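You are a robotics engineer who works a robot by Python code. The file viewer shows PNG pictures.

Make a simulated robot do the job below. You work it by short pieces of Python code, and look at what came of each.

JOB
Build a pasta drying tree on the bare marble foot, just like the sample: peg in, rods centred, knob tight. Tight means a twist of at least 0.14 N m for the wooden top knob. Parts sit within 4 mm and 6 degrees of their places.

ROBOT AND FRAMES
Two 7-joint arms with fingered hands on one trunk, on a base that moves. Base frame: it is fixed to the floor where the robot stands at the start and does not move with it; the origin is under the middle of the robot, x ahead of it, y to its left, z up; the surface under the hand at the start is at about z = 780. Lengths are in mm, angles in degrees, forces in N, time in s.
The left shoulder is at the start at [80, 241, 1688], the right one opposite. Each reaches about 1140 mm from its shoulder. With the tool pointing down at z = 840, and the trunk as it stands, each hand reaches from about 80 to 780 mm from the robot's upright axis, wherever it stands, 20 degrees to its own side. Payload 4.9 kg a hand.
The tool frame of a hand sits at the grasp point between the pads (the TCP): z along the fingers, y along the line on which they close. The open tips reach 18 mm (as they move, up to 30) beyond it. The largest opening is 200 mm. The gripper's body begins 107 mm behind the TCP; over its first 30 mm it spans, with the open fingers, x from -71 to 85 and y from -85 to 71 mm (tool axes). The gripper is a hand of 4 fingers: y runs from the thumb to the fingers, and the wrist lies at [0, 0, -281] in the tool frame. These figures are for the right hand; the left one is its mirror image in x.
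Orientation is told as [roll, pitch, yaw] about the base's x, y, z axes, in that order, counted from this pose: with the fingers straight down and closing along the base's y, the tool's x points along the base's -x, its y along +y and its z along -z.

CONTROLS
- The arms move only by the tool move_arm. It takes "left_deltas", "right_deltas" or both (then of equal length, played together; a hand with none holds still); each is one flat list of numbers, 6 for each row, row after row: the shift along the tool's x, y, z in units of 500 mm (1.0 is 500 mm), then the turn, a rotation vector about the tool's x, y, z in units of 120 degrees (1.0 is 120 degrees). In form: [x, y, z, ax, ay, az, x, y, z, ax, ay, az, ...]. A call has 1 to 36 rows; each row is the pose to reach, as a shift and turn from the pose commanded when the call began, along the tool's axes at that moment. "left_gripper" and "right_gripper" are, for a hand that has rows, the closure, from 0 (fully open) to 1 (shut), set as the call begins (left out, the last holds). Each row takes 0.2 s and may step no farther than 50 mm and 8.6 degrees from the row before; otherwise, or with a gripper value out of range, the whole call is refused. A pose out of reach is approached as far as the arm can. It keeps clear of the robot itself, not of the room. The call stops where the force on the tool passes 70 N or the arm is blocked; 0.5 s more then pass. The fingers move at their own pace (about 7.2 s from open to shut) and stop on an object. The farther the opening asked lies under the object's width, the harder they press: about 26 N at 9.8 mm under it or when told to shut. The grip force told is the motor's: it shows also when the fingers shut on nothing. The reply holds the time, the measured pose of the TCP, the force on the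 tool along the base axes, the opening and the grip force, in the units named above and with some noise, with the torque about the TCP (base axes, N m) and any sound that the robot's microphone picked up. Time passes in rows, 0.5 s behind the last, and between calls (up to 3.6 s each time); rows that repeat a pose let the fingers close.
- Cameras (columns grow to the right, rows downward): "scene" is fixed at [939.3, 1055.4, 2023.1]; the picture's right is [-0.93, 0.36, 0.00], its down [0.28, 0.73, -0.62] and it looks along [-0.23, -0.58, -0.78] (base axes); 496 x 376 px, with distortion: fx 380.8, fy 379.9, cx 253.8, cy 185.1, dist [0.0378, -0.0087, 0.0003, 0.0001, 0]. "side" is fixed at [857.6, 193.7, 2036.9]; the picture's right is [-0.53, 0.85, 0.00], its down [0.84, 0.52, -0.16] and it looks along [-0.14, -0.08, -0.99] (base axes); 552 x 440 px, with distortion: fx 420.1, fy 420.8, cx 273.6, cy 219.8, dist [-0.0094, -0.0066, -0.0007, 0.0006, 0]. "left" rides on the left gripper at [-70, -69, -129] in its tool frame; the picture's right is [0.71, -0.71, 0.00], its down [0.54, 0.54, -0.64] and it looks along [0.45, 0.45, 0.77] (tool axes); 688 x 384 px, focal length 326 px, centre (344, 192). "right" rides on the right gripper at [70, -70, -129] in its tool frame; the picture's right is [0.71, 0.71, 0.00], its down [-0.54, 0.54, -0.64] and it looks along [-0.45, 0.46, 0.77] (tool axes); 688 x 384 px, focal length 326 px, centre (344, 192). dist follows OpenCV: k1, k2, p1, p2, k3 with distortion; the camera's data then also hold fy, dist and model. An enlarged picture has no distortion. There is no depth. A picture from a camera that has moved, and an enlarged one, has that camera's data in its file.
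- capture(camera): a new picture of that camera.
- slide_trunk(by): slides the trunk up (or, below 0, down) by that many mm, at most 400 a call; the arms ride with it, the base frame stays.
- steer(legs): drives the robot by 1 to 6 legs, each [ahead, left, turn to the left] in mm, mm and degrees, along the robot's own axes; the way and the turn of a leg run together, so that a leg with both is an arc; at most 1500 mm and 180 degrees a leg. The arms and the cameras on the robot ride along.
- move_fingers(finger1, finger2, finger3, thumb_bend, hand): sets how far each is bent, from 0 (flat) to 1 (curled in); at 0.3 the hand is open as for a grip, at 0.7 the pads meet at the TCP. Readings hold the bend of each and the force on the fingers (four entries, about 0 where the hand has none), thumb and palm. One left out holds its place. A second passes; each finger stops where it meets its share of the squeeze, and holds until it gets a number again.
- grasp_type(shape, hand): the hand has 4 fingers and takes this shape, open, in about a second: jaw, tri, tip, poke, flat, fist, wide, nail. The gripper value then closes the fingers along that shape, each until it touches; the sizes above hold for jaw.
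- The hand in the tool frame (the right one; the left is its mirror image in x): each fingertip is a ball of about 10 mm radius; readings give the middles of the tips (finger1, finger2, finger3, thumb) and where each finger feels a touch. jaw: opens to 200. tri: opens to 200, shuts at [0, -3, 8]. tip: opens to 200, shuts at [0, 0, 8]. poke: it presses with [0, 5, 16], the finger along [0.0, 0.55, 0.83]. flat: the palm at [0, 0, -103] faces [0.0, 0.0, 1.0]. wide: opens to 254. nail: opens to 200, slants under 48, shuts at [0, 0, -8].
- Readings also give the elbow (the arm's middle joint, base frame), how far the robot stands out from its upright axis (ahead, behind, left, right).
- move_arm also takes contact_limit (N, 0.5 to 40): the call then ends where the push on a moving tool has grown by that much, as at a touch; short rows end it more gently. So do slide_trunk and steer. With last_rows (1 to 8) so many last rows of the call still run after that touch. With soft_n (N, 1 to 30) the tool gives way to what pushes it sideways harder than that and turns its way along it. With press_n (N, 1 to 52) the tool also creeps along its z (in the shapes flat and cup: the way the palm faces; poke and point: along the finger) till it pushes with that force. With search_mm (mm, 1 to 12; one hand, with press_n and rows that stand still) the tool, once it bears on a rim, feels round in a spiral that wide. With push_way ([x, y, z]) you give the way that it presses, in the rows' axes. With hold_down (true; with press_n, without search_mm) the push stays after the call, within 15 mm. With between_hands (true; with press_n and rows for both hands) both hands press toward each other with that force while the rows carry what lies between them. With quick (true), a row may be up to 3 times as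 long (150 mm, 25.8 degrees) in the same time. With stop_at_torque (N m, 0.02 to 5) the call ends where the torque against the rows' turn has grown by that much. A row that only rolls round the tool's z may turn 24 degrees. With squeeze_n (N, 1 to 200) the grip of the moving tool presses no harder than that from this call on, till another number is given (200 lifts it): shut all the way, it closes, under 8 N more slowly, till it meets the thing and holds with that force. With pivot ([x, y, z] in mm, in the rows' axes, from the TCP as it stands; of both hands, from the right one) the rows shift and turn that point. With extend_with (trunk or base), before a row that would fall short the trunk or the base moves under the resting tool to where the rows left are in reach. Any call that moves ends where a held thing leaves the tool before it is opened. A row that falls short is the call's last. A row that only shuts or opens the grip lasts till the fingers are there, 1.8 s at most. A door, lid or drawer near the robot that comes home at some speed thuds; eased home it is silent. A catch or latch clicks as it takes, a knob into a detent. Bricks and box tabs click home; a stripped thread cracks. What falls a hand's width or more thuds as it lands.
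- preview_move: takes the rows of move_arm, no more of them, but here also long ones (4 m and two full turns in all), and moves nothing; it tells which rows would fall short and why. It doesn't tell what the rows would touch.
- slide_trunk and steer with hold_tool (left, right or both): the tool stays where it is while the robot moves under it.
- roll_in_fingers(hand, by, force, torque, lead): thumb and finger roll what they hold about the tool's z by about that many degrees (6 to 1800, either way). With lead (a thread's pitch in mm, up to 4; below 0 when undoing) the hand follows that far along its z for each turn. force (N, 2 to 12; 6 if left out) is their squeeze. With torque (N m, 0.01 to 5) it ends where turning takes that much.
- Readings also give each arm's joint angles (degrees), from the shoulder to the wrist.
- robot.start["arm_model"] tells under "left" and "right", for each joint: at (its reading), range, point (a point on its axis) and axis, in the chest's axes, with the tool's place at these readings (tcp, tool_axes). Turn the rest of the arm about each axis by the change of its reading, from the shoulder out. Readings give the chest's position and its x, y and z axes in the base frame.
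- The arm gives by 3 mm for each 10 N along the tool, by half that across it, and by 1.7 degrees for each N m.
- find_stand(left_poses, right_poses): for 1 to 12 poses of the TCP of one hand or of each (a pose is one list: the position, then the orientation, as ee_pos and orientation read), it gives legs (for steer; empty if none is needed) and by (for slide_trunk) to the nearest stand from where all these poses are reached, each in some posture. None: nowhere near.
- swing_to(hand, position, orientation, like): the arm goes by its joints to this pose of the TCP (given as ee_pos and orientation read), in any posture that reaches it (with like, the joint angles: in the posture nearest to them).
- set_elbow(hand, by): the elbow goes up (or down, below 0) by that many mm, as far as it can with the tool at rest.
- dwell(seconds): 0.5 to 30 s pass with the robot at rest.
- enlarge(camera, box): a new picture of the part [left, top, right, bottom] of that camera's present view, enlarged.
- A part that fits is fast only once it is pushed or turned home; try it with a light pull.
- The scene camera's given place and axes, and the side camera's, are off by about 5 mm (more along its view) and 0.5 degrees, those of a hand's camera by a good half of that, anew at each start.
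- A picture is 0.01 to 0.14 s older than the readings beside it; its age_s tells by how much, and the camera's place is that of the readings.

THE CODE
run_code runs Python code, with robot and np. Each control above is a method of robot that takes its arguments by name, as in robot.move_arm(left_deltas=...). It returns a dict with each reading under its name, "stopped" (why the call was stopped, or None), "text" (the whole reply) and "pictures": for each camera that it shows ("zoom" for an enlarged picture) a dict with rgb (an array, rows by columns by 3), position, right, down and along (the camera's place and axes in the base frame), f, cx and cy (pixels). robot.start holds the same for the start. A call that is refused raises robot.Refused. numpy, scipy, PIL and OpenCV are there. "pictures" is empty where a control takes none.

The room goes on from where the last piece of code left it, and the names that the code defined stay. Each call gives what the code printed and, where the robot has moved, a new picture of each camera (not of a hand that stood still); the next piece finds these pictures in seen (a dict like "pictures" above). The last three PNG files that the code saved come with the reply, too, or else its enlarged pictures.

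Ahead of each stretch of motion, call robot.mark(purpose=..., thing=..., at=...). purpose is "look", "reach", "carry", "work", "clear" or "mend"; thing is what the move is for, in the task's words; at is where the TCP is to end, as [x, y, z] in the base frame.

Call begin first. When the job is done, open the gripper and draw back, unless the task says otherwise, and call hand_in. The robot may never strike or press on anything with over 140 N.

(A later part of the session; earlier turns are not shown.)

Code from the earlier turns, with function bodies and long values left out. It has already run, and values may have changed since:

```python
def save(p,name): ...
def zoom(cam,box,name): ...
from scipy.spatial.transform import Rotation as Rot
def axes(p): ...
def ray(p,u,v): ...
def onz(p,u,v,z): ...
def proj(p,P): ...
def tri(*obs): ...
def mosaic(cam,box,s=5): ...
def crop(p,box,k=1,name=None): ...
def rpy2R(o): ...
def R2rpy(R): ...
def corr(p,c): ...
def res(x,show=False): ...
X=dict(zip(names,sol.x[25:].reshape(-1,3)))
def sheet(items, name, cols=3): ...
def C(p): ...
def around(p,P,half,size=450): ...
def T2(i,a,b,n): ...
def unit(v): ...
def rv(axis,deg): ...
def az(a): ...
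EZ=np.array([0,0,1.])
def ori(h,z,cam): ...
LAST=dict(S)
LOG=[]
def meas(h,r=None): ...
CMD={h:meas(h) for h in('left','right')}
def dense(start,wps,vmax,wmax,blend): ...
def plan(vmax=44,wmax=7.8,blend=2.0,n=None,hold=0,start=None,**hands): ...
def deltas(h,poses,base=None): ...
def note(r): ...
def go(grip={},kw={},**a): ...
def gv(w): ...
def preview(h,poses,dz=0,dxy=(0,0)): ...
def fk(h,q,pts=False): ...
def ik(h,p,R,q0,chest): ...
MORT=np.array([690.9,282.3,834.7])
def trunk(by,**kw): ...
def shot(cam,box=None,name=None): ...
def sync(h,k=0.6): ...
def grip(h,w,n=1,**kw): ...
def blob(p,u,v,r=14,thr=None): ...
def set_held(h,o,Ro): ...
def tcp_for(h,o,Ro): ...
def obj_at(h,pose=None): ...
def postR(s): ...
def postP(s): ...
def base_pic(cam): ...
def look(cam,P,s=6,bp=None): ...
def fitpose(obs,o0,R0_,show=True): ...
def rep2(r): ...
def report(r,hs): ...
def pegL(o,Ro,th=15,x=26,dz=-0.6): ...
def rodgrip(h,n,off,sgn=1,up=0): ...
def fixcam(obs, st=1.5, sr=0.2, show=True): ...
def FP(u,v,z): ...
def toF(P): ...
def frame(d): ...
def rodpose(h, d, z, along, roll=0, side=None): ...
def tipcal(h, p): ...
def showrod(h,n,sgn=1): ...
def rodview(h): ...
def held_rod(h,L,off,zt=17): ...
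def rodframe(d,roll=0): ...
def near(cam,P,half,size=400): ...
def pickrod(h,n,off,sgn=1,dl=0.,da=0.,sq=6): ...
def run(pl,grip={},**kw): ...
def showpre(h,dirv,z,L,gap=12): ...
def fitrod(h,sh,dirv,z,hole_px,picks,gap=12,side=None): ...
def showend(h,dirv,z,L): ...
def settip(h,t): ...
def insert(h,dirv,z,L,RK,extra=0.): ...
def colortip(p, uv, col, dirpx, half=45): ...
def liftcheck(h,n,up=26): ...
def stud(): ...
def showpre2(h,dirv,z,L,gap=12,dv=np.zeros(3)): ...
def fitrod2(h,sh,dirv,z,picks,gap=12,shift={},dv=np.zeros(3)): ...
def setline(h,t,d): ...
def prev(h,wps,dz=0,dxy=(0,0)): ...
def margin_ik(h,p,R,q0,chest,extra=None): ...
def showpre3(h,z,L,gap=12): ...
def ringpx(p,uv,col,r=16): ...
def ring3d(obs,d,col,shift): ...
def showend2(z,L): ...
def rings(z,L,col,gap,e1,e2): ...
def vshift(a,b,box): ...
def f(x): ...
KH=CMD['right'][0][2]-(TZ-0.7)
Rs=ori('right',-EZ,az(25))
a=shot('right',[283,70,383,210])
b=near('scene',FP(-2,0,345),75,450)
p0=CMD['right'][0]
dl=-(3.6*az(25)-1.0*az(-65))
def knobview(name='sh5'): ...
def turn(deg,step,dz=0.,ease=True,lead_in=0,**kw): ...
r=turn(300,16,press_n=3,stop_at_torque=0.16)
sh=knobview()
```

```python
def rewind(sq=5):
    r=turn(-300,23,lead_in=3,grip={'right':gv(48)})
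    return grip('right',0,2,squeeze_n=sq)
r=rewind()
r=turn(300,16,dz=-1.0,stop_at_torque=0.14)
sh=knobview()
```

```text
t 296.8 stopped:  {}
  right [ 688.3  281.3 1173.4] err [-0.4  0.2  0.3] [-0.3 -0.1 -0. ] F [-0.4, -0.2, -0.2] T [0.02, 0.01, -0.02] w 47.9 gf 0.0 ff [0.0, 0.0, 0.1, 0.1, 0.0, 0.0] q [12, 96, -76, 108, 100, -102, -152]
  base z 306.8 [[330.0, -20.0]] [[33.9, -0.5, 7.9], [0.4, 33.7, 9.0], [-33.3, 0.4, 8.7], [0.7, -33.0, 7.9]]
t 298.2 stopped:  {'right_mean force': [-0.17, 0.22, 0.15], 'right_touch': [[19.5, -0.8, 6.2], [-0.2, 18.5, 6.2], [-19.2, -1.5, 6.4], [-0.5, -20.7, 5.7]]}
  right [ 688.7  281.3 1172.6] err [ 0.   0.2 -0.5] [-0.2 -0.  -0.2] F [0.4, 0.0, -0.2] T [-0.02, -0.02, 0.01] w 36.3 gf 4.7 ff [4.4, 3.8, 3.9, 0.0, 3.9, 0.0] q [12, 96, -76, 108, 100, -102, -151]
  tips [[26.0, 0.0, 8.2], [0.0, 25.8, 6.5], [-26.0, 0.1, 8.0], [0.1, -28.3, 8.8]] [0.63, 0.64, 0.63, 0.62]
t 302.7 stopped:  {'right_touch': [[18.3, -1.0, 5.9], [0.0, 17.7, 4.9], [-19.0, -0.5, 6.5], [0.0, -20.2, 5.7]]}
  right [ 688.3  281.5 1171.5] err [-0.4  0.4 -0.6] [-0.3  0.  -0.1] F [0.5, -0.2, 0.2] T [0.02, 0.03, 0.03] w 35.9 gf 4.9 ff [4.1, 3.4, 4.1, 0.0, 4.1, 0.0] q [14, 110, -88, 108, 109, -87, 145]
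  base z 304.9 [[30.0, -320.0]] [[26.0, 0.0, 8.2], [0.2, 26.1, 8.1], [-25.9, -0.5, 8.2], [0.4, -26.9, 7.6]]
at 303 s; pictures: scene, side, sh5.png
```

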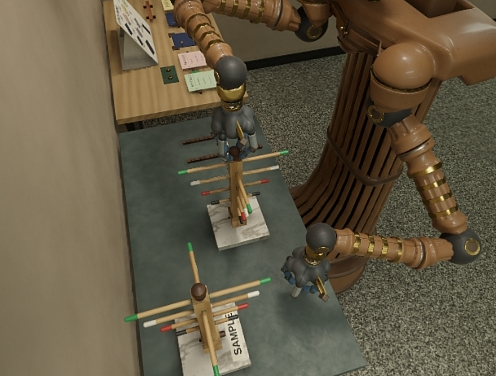

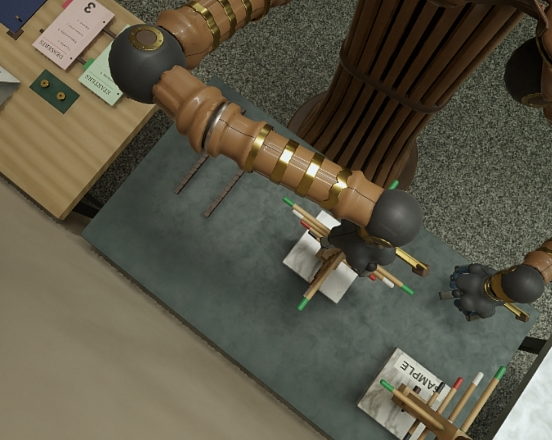

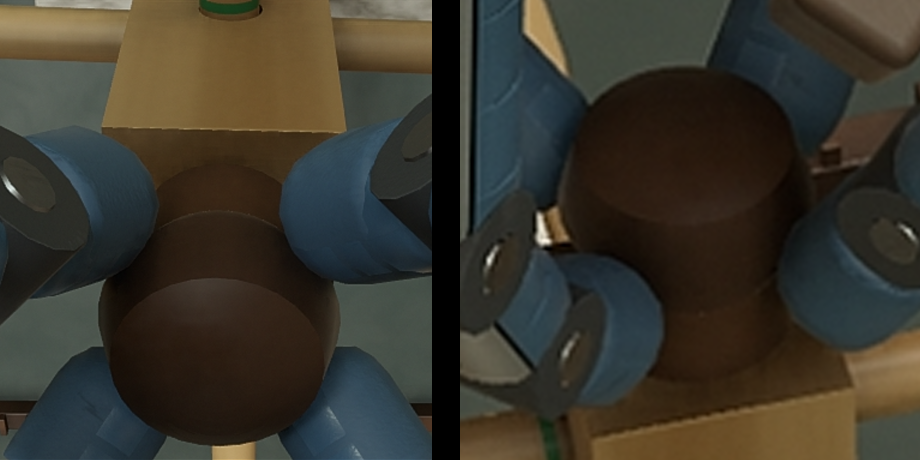

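```python
r=rewind()
r=turn(300,14,dz=-0.8,stop_at_torque=0.14)
sh=knobview()
```

```text
t 307.6 stopped:  {}
  right [ 688.5  281.6 1169.7] err [-0.2  0.5 -2.4] [ 0.1 -0.2  0.5] F [-0.9, 0.7, 0.2] T [-0.02, -0.01, 0.0] w 47.7 gf 0.1 ff [0.1, 0.0, 0.0, 0.1, 0.0, 0.0] q [12, 94, -76, 108, 99, -102, -152]
  base z 303.1 [[330.0, -20.0]] [[33.8, 0.0, 7.9], [-0.3, 33.5, 7.7], [-34.5, -0.6, 8.5], [-0.1, -32.9, 8.5]]
t 309.9 stopped:  {'right_mean force': [0.01, 0.05, -0.08], 'right_touch': [[20.1, -0.1, 5.0], [0.0, 17.9, 5.0], [-18.3, -1.0, 5.3], [0.4, -19.5, 4.6]]}
  right [ 689.   281.7 1169.2] err [ 0.3  0.6 -2.9] [ 0.2 -0.1  0.3] F [0.6, -0.5, -0.8] T [0.02, 0.01, -0.01] w 32.9 gf 5.1 ff [5.0, 3.8, 4.9, 0.0, 3.6, 0.0] q [12, 94, -76, 108, 99, -102, -151]
  tips [[26.0, -0.4, 7.5], [-0.2, 24.9, 7.6], [-25.3, 0.0, 8.3], [0.1, -26.1, 8.1]] [0.64, 0.64, 0.64, 0.63]
t 315.0 stopped:  {'right_touch': [[18.4, 0.1, 5.0], [-0.3, 18.5, 5.1], [-18.6, -0.8, 5.2], [0.0, -18.5, 5.4]]}
  right [ 687.4  280.9 1170.2] err [-1.3 -0.2 -1.1] [0.1 0.1 0.1] F [-0.7, -1.4, 0.1] T [0.01, -0.04, 0.0] w 32.3 gf 5.0 ff [4.1, 3.3, 4.8, 0.0, 4.0, 0.0] q [14, 110, -88, 108, 109, -86, 145]
  base z 303.6 [[30.0, -320.0]] [[26.0, -0.4, 7.5], [-0.2, 24.9, 7.6], [-25.1, -1.4, 8.3], [0.1, -26.1, 8.1]]
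at 315 s; pictures: scene, right, side, sh5.png
```

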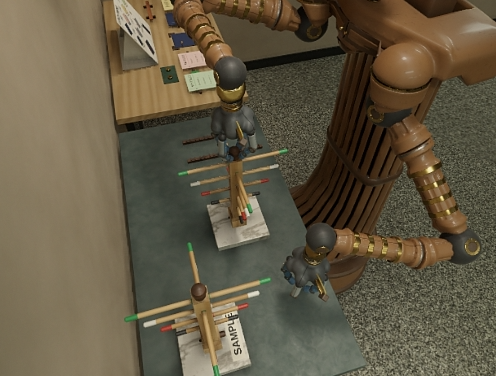

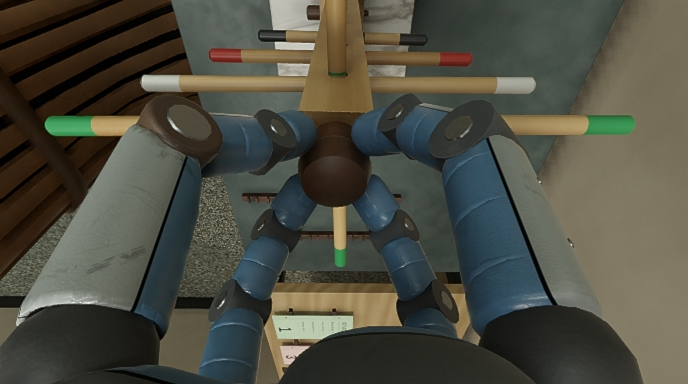

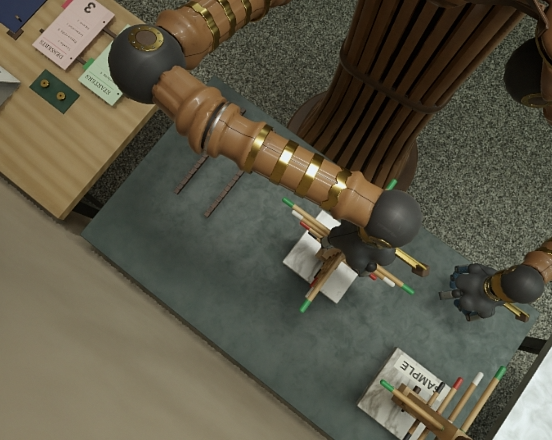

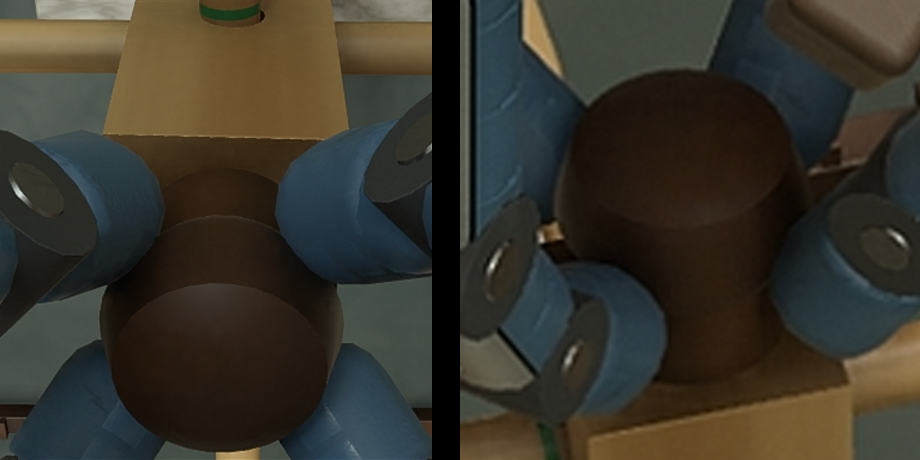

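```python
def rewind(sq=5,up=0.):
    r=turn(-300,23,dz=up,lead_in=3,grip={'right':gv(48)})
    return grip('right',0,2,squeeze_n=sq)
r=rewind(6,2.8)
r=turn(300,12,dz=-0.9,stop_at_torque=0.14)
sh=knobview(); print([l for l in r['text'].split('\n') if 'sound' in l or 'stopped' in l])
```

```text
t 320.6 stopped:  {}
  right [ 686.6  281.6 1175. ] err [-2.1  0.5  0.9] [-0.   0.1 -0. ] F [0.1, -1.1, 0.5] T [0.01, -0.01, 0.01] w 48.3 gf 0.2 ff [0.0, 0.1, 0.0, 0.0, 0.0, 0.0] q [12, 95, -75, 108, 99, -102, -151]
  base z 308.4 [[330.0, -20.0]] [[33.7, -0.6, 8.7], [0.7, 33.7, 7.7], [-34.3, 0.1, 7.9], [0.0, -32.7, 8.0]]
t 322.1 stopped:  {'right_mean force': [0.19, 0.03, 0.51], 'right_touch': [[19.2, 0.1, 10.4], [1.2, 17.4, 10.5], [-17.9, 0.9, 9.8], [0.4, -19.2, 9.4]]}
  right [ 686.8  281.7 1175.1] err [-1.9  0.6  1. ] [-0.1 -0.  -0.1] F [0.8, -0.3, -0.2] T [0.03, 0.02, 0.03] w 32.3 gf 6.3 ff [5.5, 5.1, 5.2, 0.0, 6.6, 0.1] q [12, 95, -75, 108, 99, -102, -151]
  tips [[27.0, 0.4, 7.6], [0.1, 25.4, 8.4], [-24.7, 1.3, 8.2], [-0.7, -26.5, 7.7]] [0.63, 0.64, 0.64, 0.63]
t 326.1 stopped: stopped in row 18 (right hand): the torque grew by the amount asked; the commanded pose is now the measured on {'right_touch': [[17.9, 0.2, 10.6], [-1.0, 19.3, 10.3], [-19.8, -0.3, 11.2], [-1.9, -19.6, 10.3]]}
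  right [ 688.1  282.2 1174.8] err [-0.6  1.1  1.6] [ -0.1   0.5 103.9] F [-1.2, 1.5, 3.6] T [-0.02, 0.03, 0.1] w 32.3 gf 6.3 ff [4.8, 5.3, 9.1, 0.0, 7.0, 0.0] q [14, 108, -86, 108, 108, -88, 41]
  base z 308.2 [[130.0, -210.0]] [[25.2, -0.5, 8.1], [0.1, 25.4, 8.4], [-27.0, 0.4, 9.2], [-0.7, -26.5, 7.7]]
['stopped in row 18 (right hand): the torque grew by the amount asked; the commanded pose is now the measured one']
at 326 s; pictures: scene, right, side, sh5.png
```

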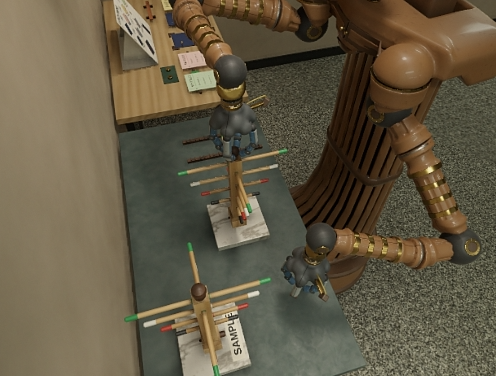

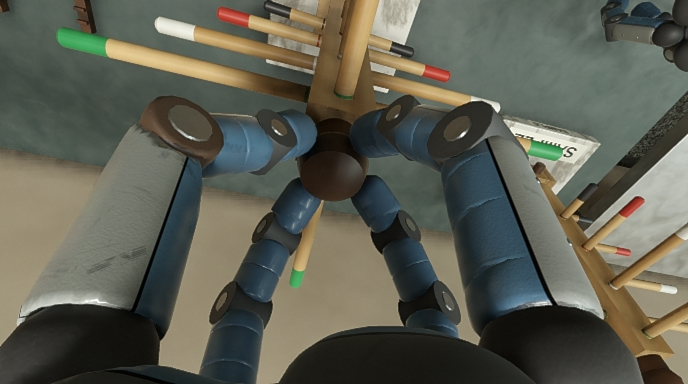

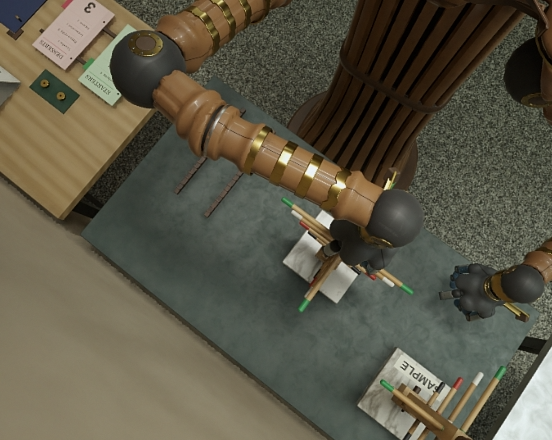

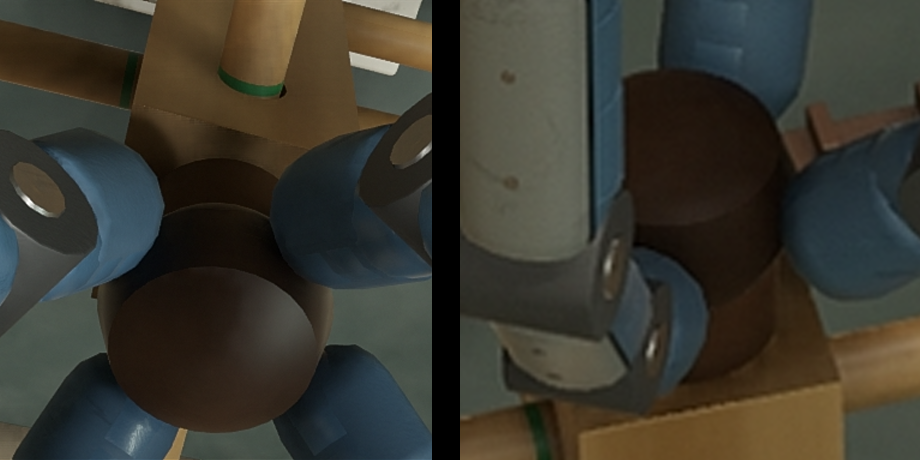

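```python
R_before=meas('right')[1]
r=turn(26,1.0,ease=False,lead_in=2,stop_at_torque=0.12,squeeze_n=9,grip={'right':1.0})
print('turned',np.degrees(Rot.from_matrix(R_before.T@meas('right')[1]).as_rotvec()))
print([l for l in r['text'].split('\n') if not l.startswith(('left','right','chest','trunk','robot','stands'))])
r=note(robot.dwell(seconds=0.5)); report(r,['right'])
```

```text
t 327.8 stopped: stopped in row 6 (right hand): the torque grew by the amount asked; the commanded pose is now the measured one {'right_touch': [[17.7, -1.1, 10.0], [-1.3, 16.8, 8.5], [-20.2, -0.8, 10.1], [-1.5, -20.7, 10.0]]}
  right [ 688.   282.4 1175.2] err [-0.1  0.2  0.4] [-0.1 -0.  23.2] F [0.9, 0.8, 0.5] T [0.02, 0.0, 0.16] w 32.5 gf 9.0 ff [5.4, 6.6, 8.9, 0.1, 10.3, 0.0] q [14, 108, -86, 108, 108, -88, 44]
  base z 308.6 [[130.0, -220.0]] [[23.9, 0.8, 7.9], [-1.1, 24.1, 6.7], [-25.4, 0.6, 8.7], [0.1, -27.0, 9.0]]
turned [-0.1 -0.2  2.8]
['time_s: 327.8', 'stopped in row 6 (right hand): the torque grew by the amount asked; the commanded pose is now the measured one']
t 328.4 stopped:  {'right_mean force': [1.11, 0.82, 0.54], 'right_touch': [[17.6, -0.6, 9.8], [-2.3, 16.0, 8.7], [-19.3, -0.3, 9.3], [-0.7, -21.5, 10.3]]}
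  right [ 686.9  280.7 1175.5] err [-1.1 -1.7  0.3] [ 0.2  0.1 -0.1] F [0.8, -0.1, 0.7] T [0.04, -0.02, 0.1] w 32.5 gf 9.5 ff [6.0, 5.5, 9.2, 0.0, 10.4, 0.0] q [14, 108, -86, 108, 108, -88, 44]
at 328 s; pictures: scene, right, side
```

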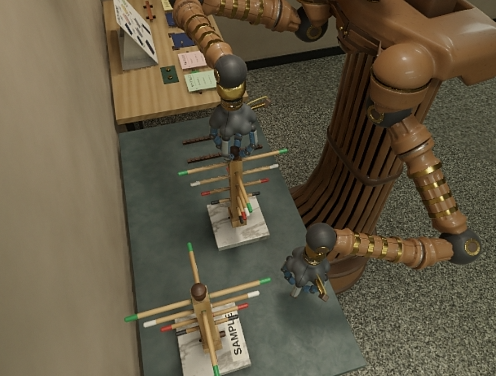

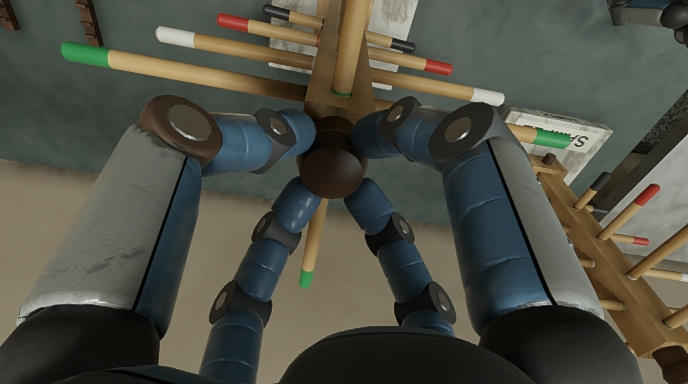

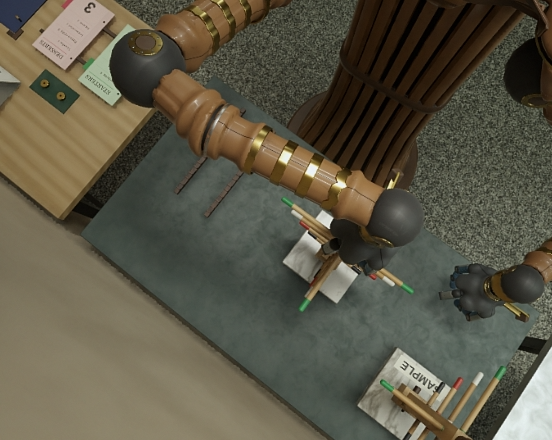

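```python
r=turn(2.0,0.5,ease=False,stop_at_torque=0.22)
Tz=[r['right_ft_torque'][2]]
for i in range(2):
    r=note(robot.dwell(seconds=0.5)); Tz.append(r['right_ft_torque'][2])
print(Tz,[l for l in r['text'].split('\n') if not l.startswith(('left','right','chest','trunk','robot','stands'))])
free=[g['right_ft_torque'][2] for g in LOG[-40:] if g.get('right_gripper_force',9)<0.3]; print('idle torque mean, sd',np.mean(free),np.std(free))
print({k_ for g in LOG for k_ in g if not k_.startswith(('left','right','stopped'))})
```

```text
t 329.6 stopped:  {'right_touch': [[18.5, -1.0, 9.6], [-0.9, 16.3, 9.5], [-17.6, -0.8, 9.9], [-1.0, -21.0, 9.2]]}
  right [ 687.2  281.1 1175.7] err [-0.8 -1.3  0.5] [0.1 0.3 0.1] F [-0.2, 0.6, 2.9] T [0.09, 0.03, -0.03] w 32.3 gf 9.6 ff [7.9, 5.9, 9.5, 0.0, 10.2, 0.1] q [14, 108, -86, 108, 109, -88, 46]
  base z 309.1 [[130.0, -220.0]] [[26.0, 0.5, 7.9], [-1.3, 24.0, 7.0], [-25.3, 1.1, 8.4], [0.1, -27.0, 9.0]]
[-0.03, -0.01, -0.04] ['time_s: 330.7']
idle torque mean, sd -0.008571428571428572 0.018070158058105024
{'chest position', 'chest axes', 'stands out', 'time_s', 'trunk travel left (down, up)', 'robot x, y, heading', 'text'}
at 331 s; pictures: scene, side
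```

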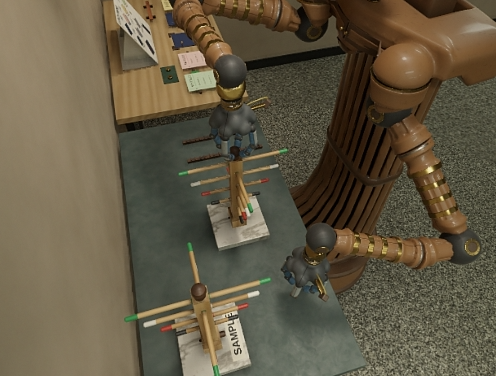

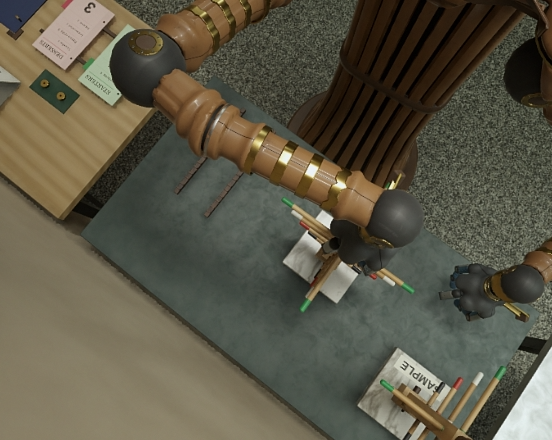

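```python
for g in LOG[-6:]:
    print(g['time_s'],g['right_ft_force'],g['right_ft_torque'],g.get('right_mean force'),g['right_finger forces'],g['right_orientation'],[l for l in g['text'].split('\n') if not l.startswith(('left_','right_','chest','trunk','robot','stands','time','right joints'))])
a=look('side',FP(60,40,-45),4); b=look('scene',FP(0,40,-30),5); c=crop(shot('right',[283,70,383,210]),[164,0,524,384],1.15)
sh=sheet([a,b,c],'sh5')
for q in sh[:2]: print([proj(C(q),X[n]) for n in('F1','F3','F4')])
```

```text
326.1 [-1.2, 1.5, 3.6] [-0.02, 0.03, 0.1] None [4.8, 5.3, 9.1, 0.0, 7.0, 0.0] [-0.3, -0.2, -36.1] ['stopped in row 18 (right hand): the torque grew by the amount asked; the commanded pose is now the measured one']
327.8 [0.9, 0.8, 0.5] [0.02, 0.0, 0.16] None [5.4, 6.6, 8.9, 0.1, 10.3, 0.0] [-0.2, -0.4, -38.9] ['stopped in row 6 (right hand): the torque grew by the amount asked; the commanded pose is now the measured one']
328.4 [0.8, -0.1, 0.7] [0.04, -0.02, 0.1] [1.11, 0.82, 0.54] [6.0, 5.5, 9.2, 0.0, 10.4, 0.0] [-0.1, -0.2, -39.0] []
329.6 [-0.2, 0.6, 2.9] [0.09, 0.03, -0.03] None [7.9, 5.9, 9.5, 0.0, 10.2, 0.1] [-0.3, -0.1, -40.8] []
330.2 [0.8, 1.6, 2.5] [0.09, 0.0, -0.01] [0.5, 0.83, 2.6] [7.8, 6.2, 9.5, 0.0, 10.3, 0.0] [-0.2, 0.0, -40.8] []
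330.7 [1.2, -0.4, 2.5] [0.04, 0.0, -0.04] [0.74, 0.73, 2.6] [8.3, 6.2, 9.2, 0.0, 10.6, 0.0] [-0.2, 0.0, -40.8] []
[array([ 94.6, 150. ]), array([466.4,  99.2]), array([309.8, 314.2])]
[array([635.9,  85.9]), array([949.5, 231.7]), array([693. , 298.6])]
at 331 s; pictures: sh5.png
```

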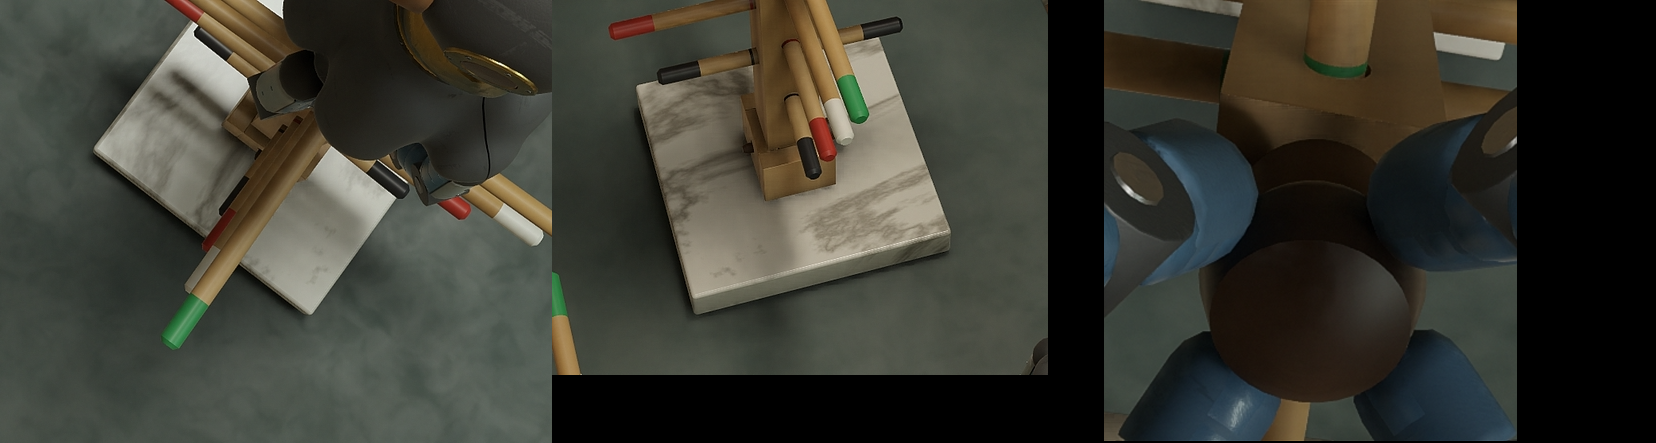

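```python
R_before=meas('right')[1]
r=turn(36,1.0,ease=False,stop_at_torque=0.26)
print('turned',np.degrees(Rot.from_matrix(R_before.T@meas('right')[1]).as_rotvec()))
print([l for l in r['text'].split('\n') if not l.startswith(('left','right','chest','trunk','robot','stands'))])
```

```text
t 334.3 stopped: stopped in row 12 (right hand): the torque grew by the amount asked; the commanded pose is now the measured on {'right_touch': [[18.9, -1.3, 10.3], [0.6, 18.2, 9.7], [-16.7, -0.4, 10.3], [-0.8, -18.8, 9.9]]}
  right [ 689.3  282.  1176.4] err [ 1.3 -0.4  1.2] [-0.1  0.3 25.3] F [0.8, -0.3, 0.5] T [0.01, -0.02, 0.26] w 31.8 gf 9.0 ff [7.5, 7.9, 9.3, 0.0, 9.0, 0.1] q [14, 109, -87, 108, 109, -88, 57]
  base z 309.8 [[120.0, -230.0]] [[25.4, -1.8, 8.6], [1.2, 25.7, 8.4], [-23.6, 0.7, 8.5], [-0.4, -25.0, 7.7]]
turned [ 0.  -0.4 10.8]
['time_s: 334.3', 'stopped in row 12 (right hand): the torque grew by the amount asked; the commanded pose is now the measured one']
at 334 s; pictures: scene, right, side
```

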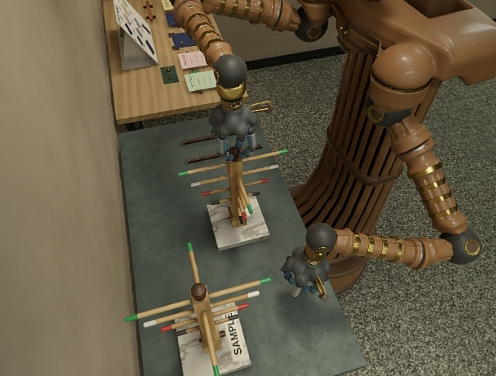

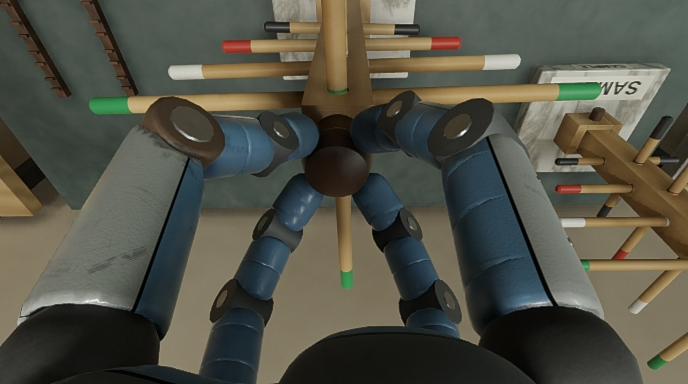

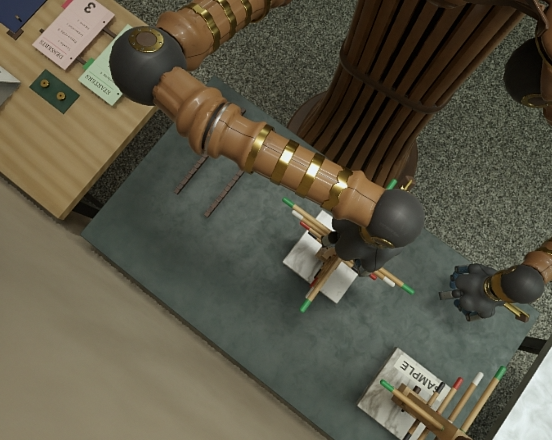

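```python
Tz=[]
for i in range(3):
    r=note(robot.dwell(seconds=0.5)); Tz.append(r['right_ft_torque'][2])
print(Tz,r['right_mean force'],[l for l in r['text'].split('\n') if not l.startswith(('left','right','chest','trunk','robot','stands'))])
if min(Tz)>0.17:
    pr,Rr=CMD['right']
    robot.mark(purpose='clear',thing='knob',at=FP(-20,-230,400).tolist())
    r=grip('right',52)
    r=go(right=[(pr+45*EZ,None,14)],grip={'right':gv(70)})
    a=[near('scene',FP(20,0,z),30,240) for z in(92,156,220,284)]+[near('scene',FP(0,20,z),30,240) for z in(60,124,188,252)]+[near('right',FP(0,0,z),200,240) for z in(60,124,188,252)]
    sheet(a,'sh5',4)
```

```text
[0.21, 0.24, 0.28] [1.3, -0.25, 0.52] ['time_s: 335.8']
t 337.1 stopped:  {'right_mean force': [0.41, 0.0, 0.72]}
  right [ 689.1  282.  1176.4] err [-0.2  0.   0. ] [ 0.1 -0.  -0.6] F [-0.2, -0.2, 0.6] T [-0.01, -0.02, 0.02] w 52.0 gf 0.0 ff [0.1, 0.1, 0.0, 0.1, 0.1, 0.0] q [14, 109, -87, 108, 109, -88, 57]
  tips [[36.4, -0.1, 7.7], [1.2, 35.1, 7.8], [-36.4, -0.2, 7.1], [0.3, -35.0, 7.4]] [0.6, 0.6, 0.6, 0.6]
t 338.8 stopped:  {}
  right [ 689.9  281.7 1220.4] err [ 0.6 -0.3 -1. ] [ 0.1 -0.  -0.6] F [0.4, 0.5, -0.4] T [0.02, 0.0, -0.01] w 69.7 gf 0.2 ff [0.0, 0.0, 0.1, 0.0, 0.1, 0.1] q [13, 109, -81, 106, 110, -94, 57]
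at 339 s; pictures: scene, right, side, sh5.png
```

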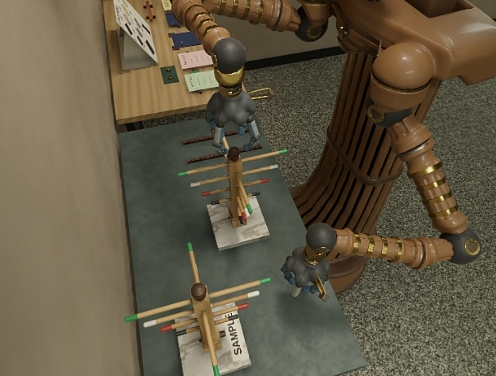

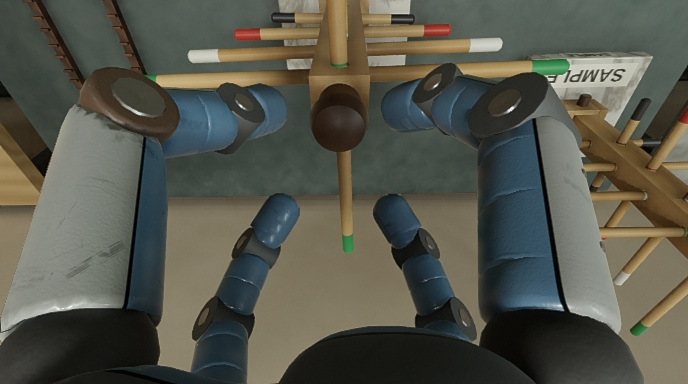

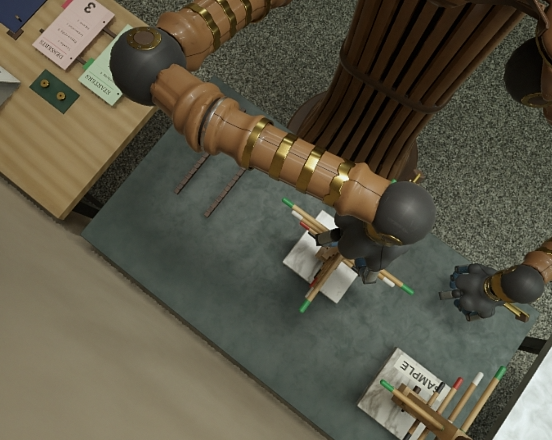

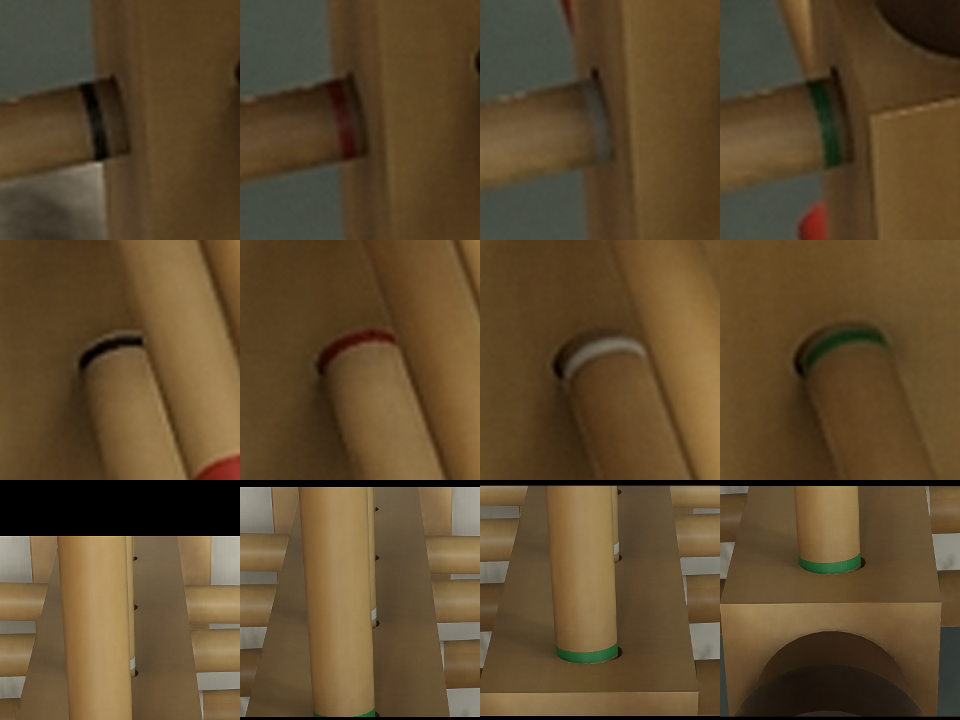

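```python
mk=mosaic('right',[140,0,580,110],4); save(mk,'a.png')
r=go(right=[(FP(-2,-40,400),None,25),(FP(10,-330,370),None)],grip={'right':gv(120)})
print(stud())
a=[near('side',FP(20,0,z),30,240) for z in(92,156,220,284)]+[near('side',FP(0,-20,z),30,240) for z in(60,124,188,252)]
sheet(a,'sh5',4)
m8=mosaic('side',[275,170,425,320],6); m9=mosaic('scene',[115,135,295,376],4)
sheet([m8,m9],'b',2);
```

```text
t 341.6 stopped:  {}
  right [ 665.1  -48.2 1204.1] err [-4.1 -1.1 -0.6] [ 0.1 -0.  -0.6] F [0.0, -0.1, 0.1] T [0.02, 0.03, 0.02] w 118.8 gf 0.0 ff [0.0, 0.1, 0.0, 0.0, 0.1, 0.0] q [58, 100, -69, 130, 111, -99, 38]
code56:6: RuntimeWarning: Mean of empty slice.
  return toF(onz(C(p),u-30+xx.mean(),v-30+yy.mean(),MORT[2]+318)),m.sum()
numpy/_core/_methods.py:144: RuntimeWarning: invalid value encountered in scalar divide
  ret = ret.dtype.type(ret / rcount)
(array([nan, nan, nan]), np.int64(0))
at 342 s; pictures: scene, right, side, a.png, sh5.png, b.png
```

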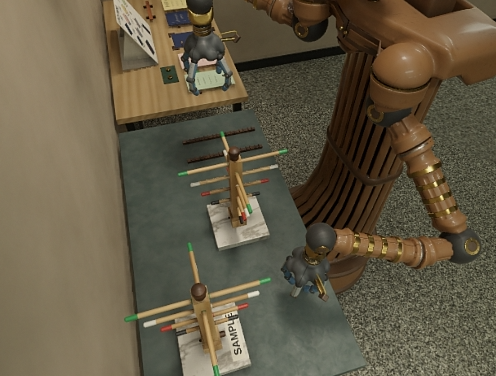

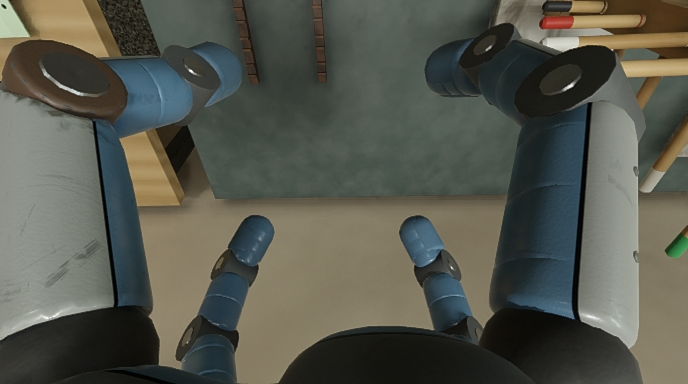

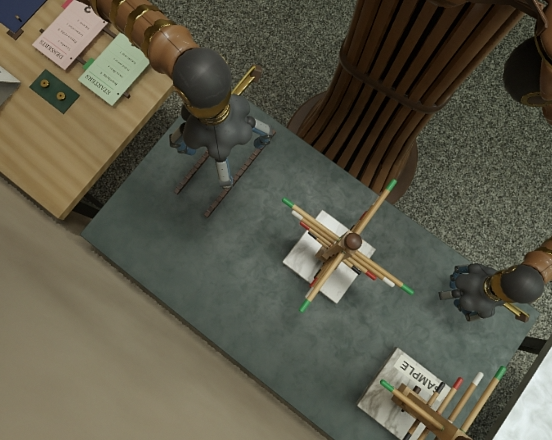

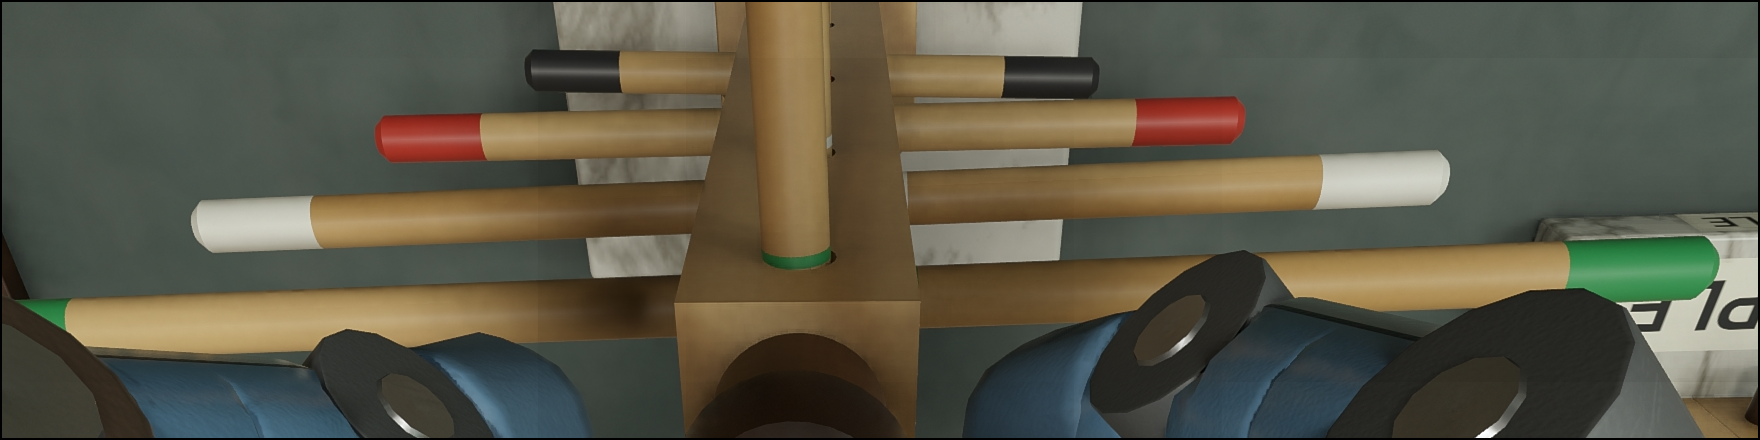

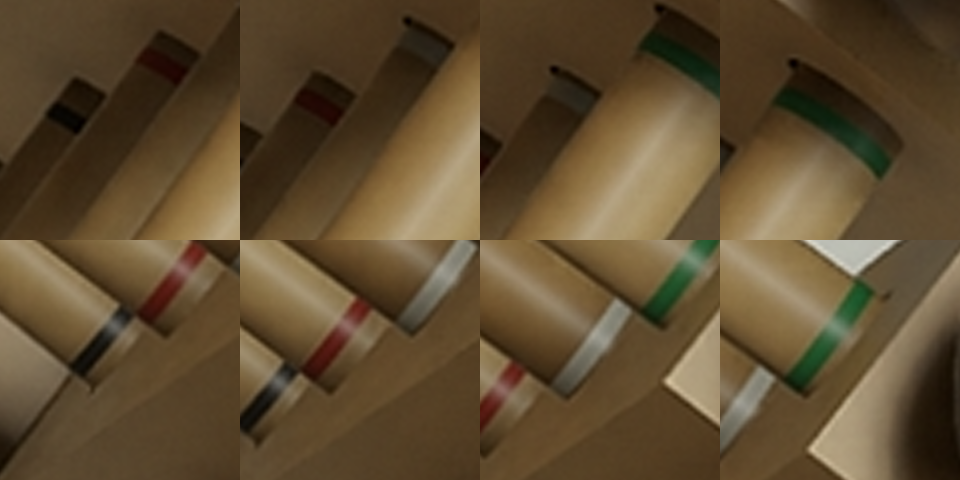

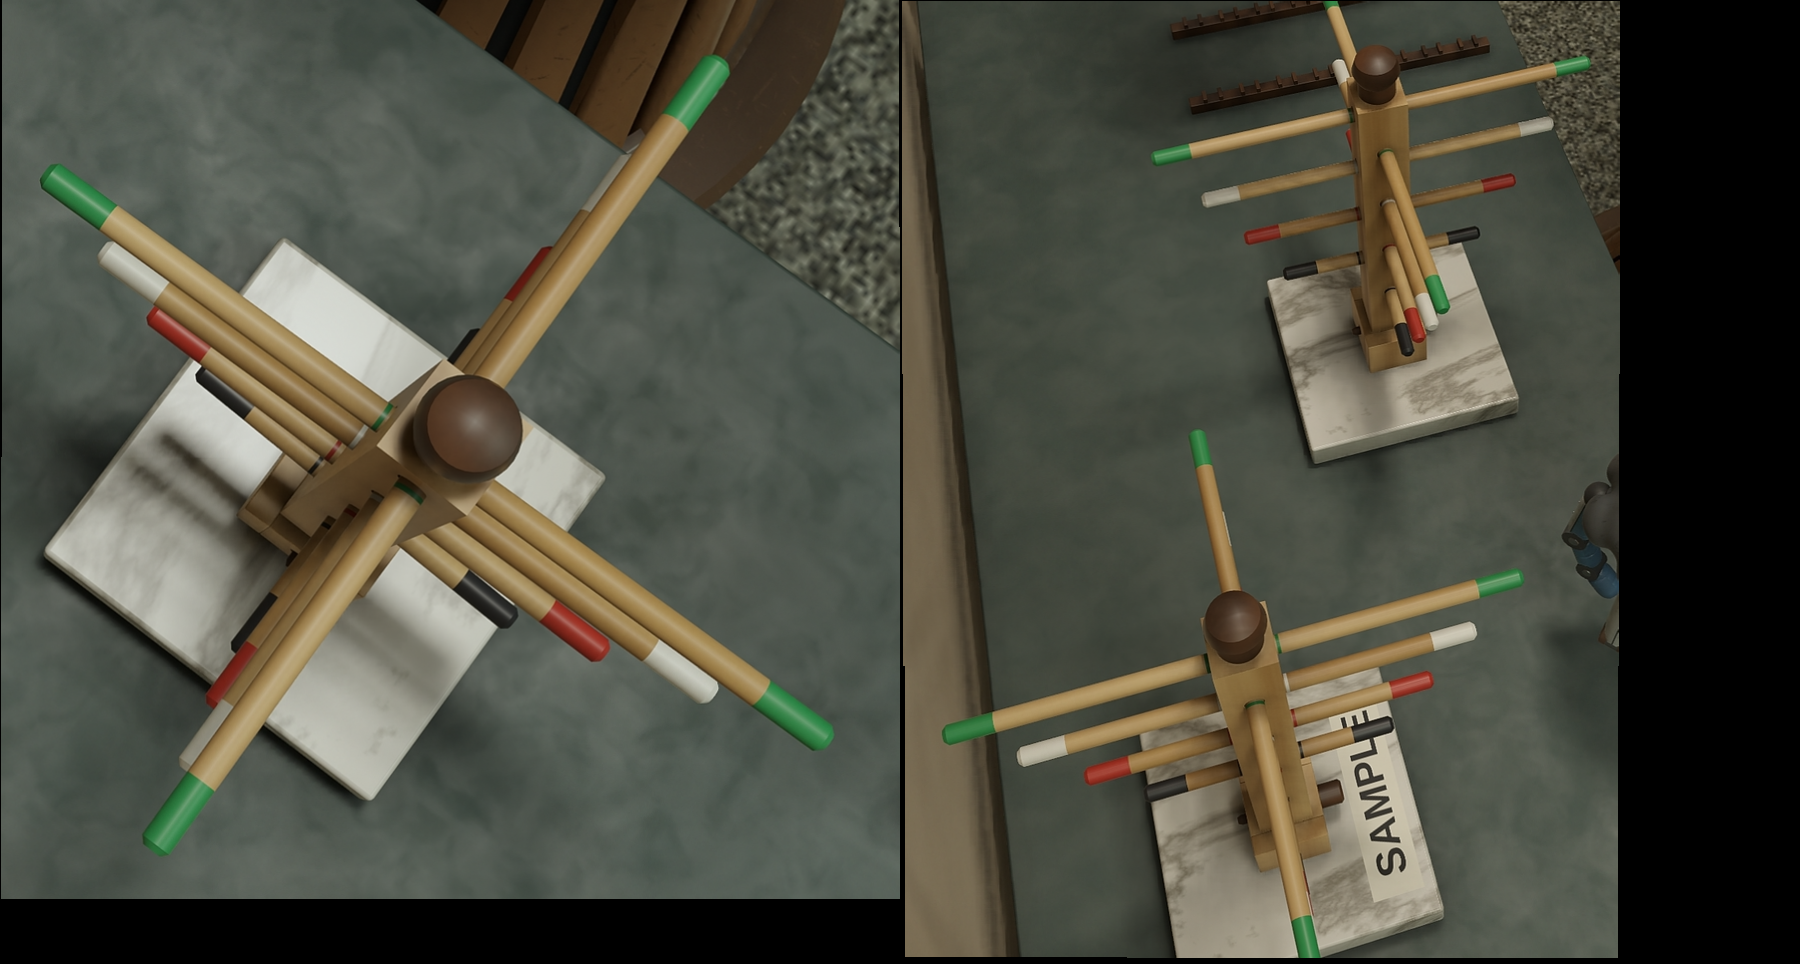

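```python
sh=sheet([near('scene',FP(0,10,-12),90,450),near('side',FP(30,0,-20),45,450),near('left',FP(-35,10,-15),190,450)],'sh5',3)
print('tip home at',proj(C(sh[0]),FP(35,0,-19.7)),proj(C(sh[1]),FP(35,0,-19.7)),'head end',proj(C(sh[2]),FP(-46.5,0,-19.7)))
print('post top corners',[toF(onz(C(m8),*uv,MORT[2]+305)) for uv in((377,446),(445,359),(465,515),(532,429))])
print({h:(LAST[h+'_grip_width'],LAST[h+'_finger forces']) for h in('left','right')}, max(np.linalg.norm(g[h+'_ft_force']) for g in LOG for h in('left','right')))
```

```text
tip home at [ 83.5 242.8] [646.  267.3] head end [1048.7  228.2]
post top corners [array([ 18.2, -20.2, 305. ]), array([-22. , -19.3, 305. ]), array([ 19.1,  19.1, 305. ]), array([-20.4,  20.2, 305. ])]
{'left': (27.7, [0.0, 0.0, 0.1, 0.0, 0.1, 0.0]), 'right': (118.8, [0.0, 0.1, 0.0, 0.0, 0.1, 0.0])} 4.814561246884289
at 342 s; pictures: sh5.png
```

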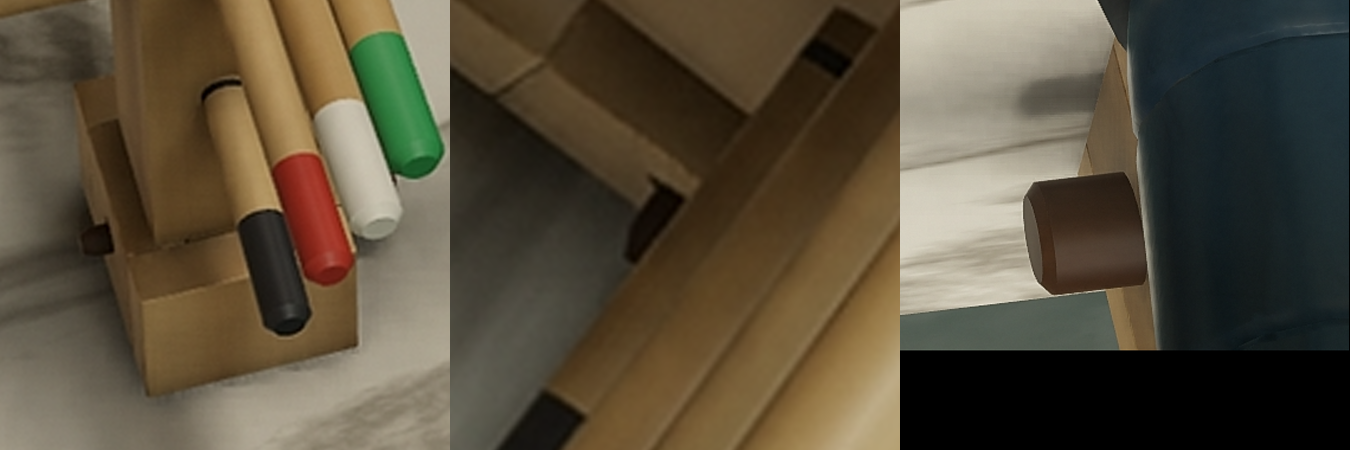

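Request:
hand_in()

```text
Handed in.
```

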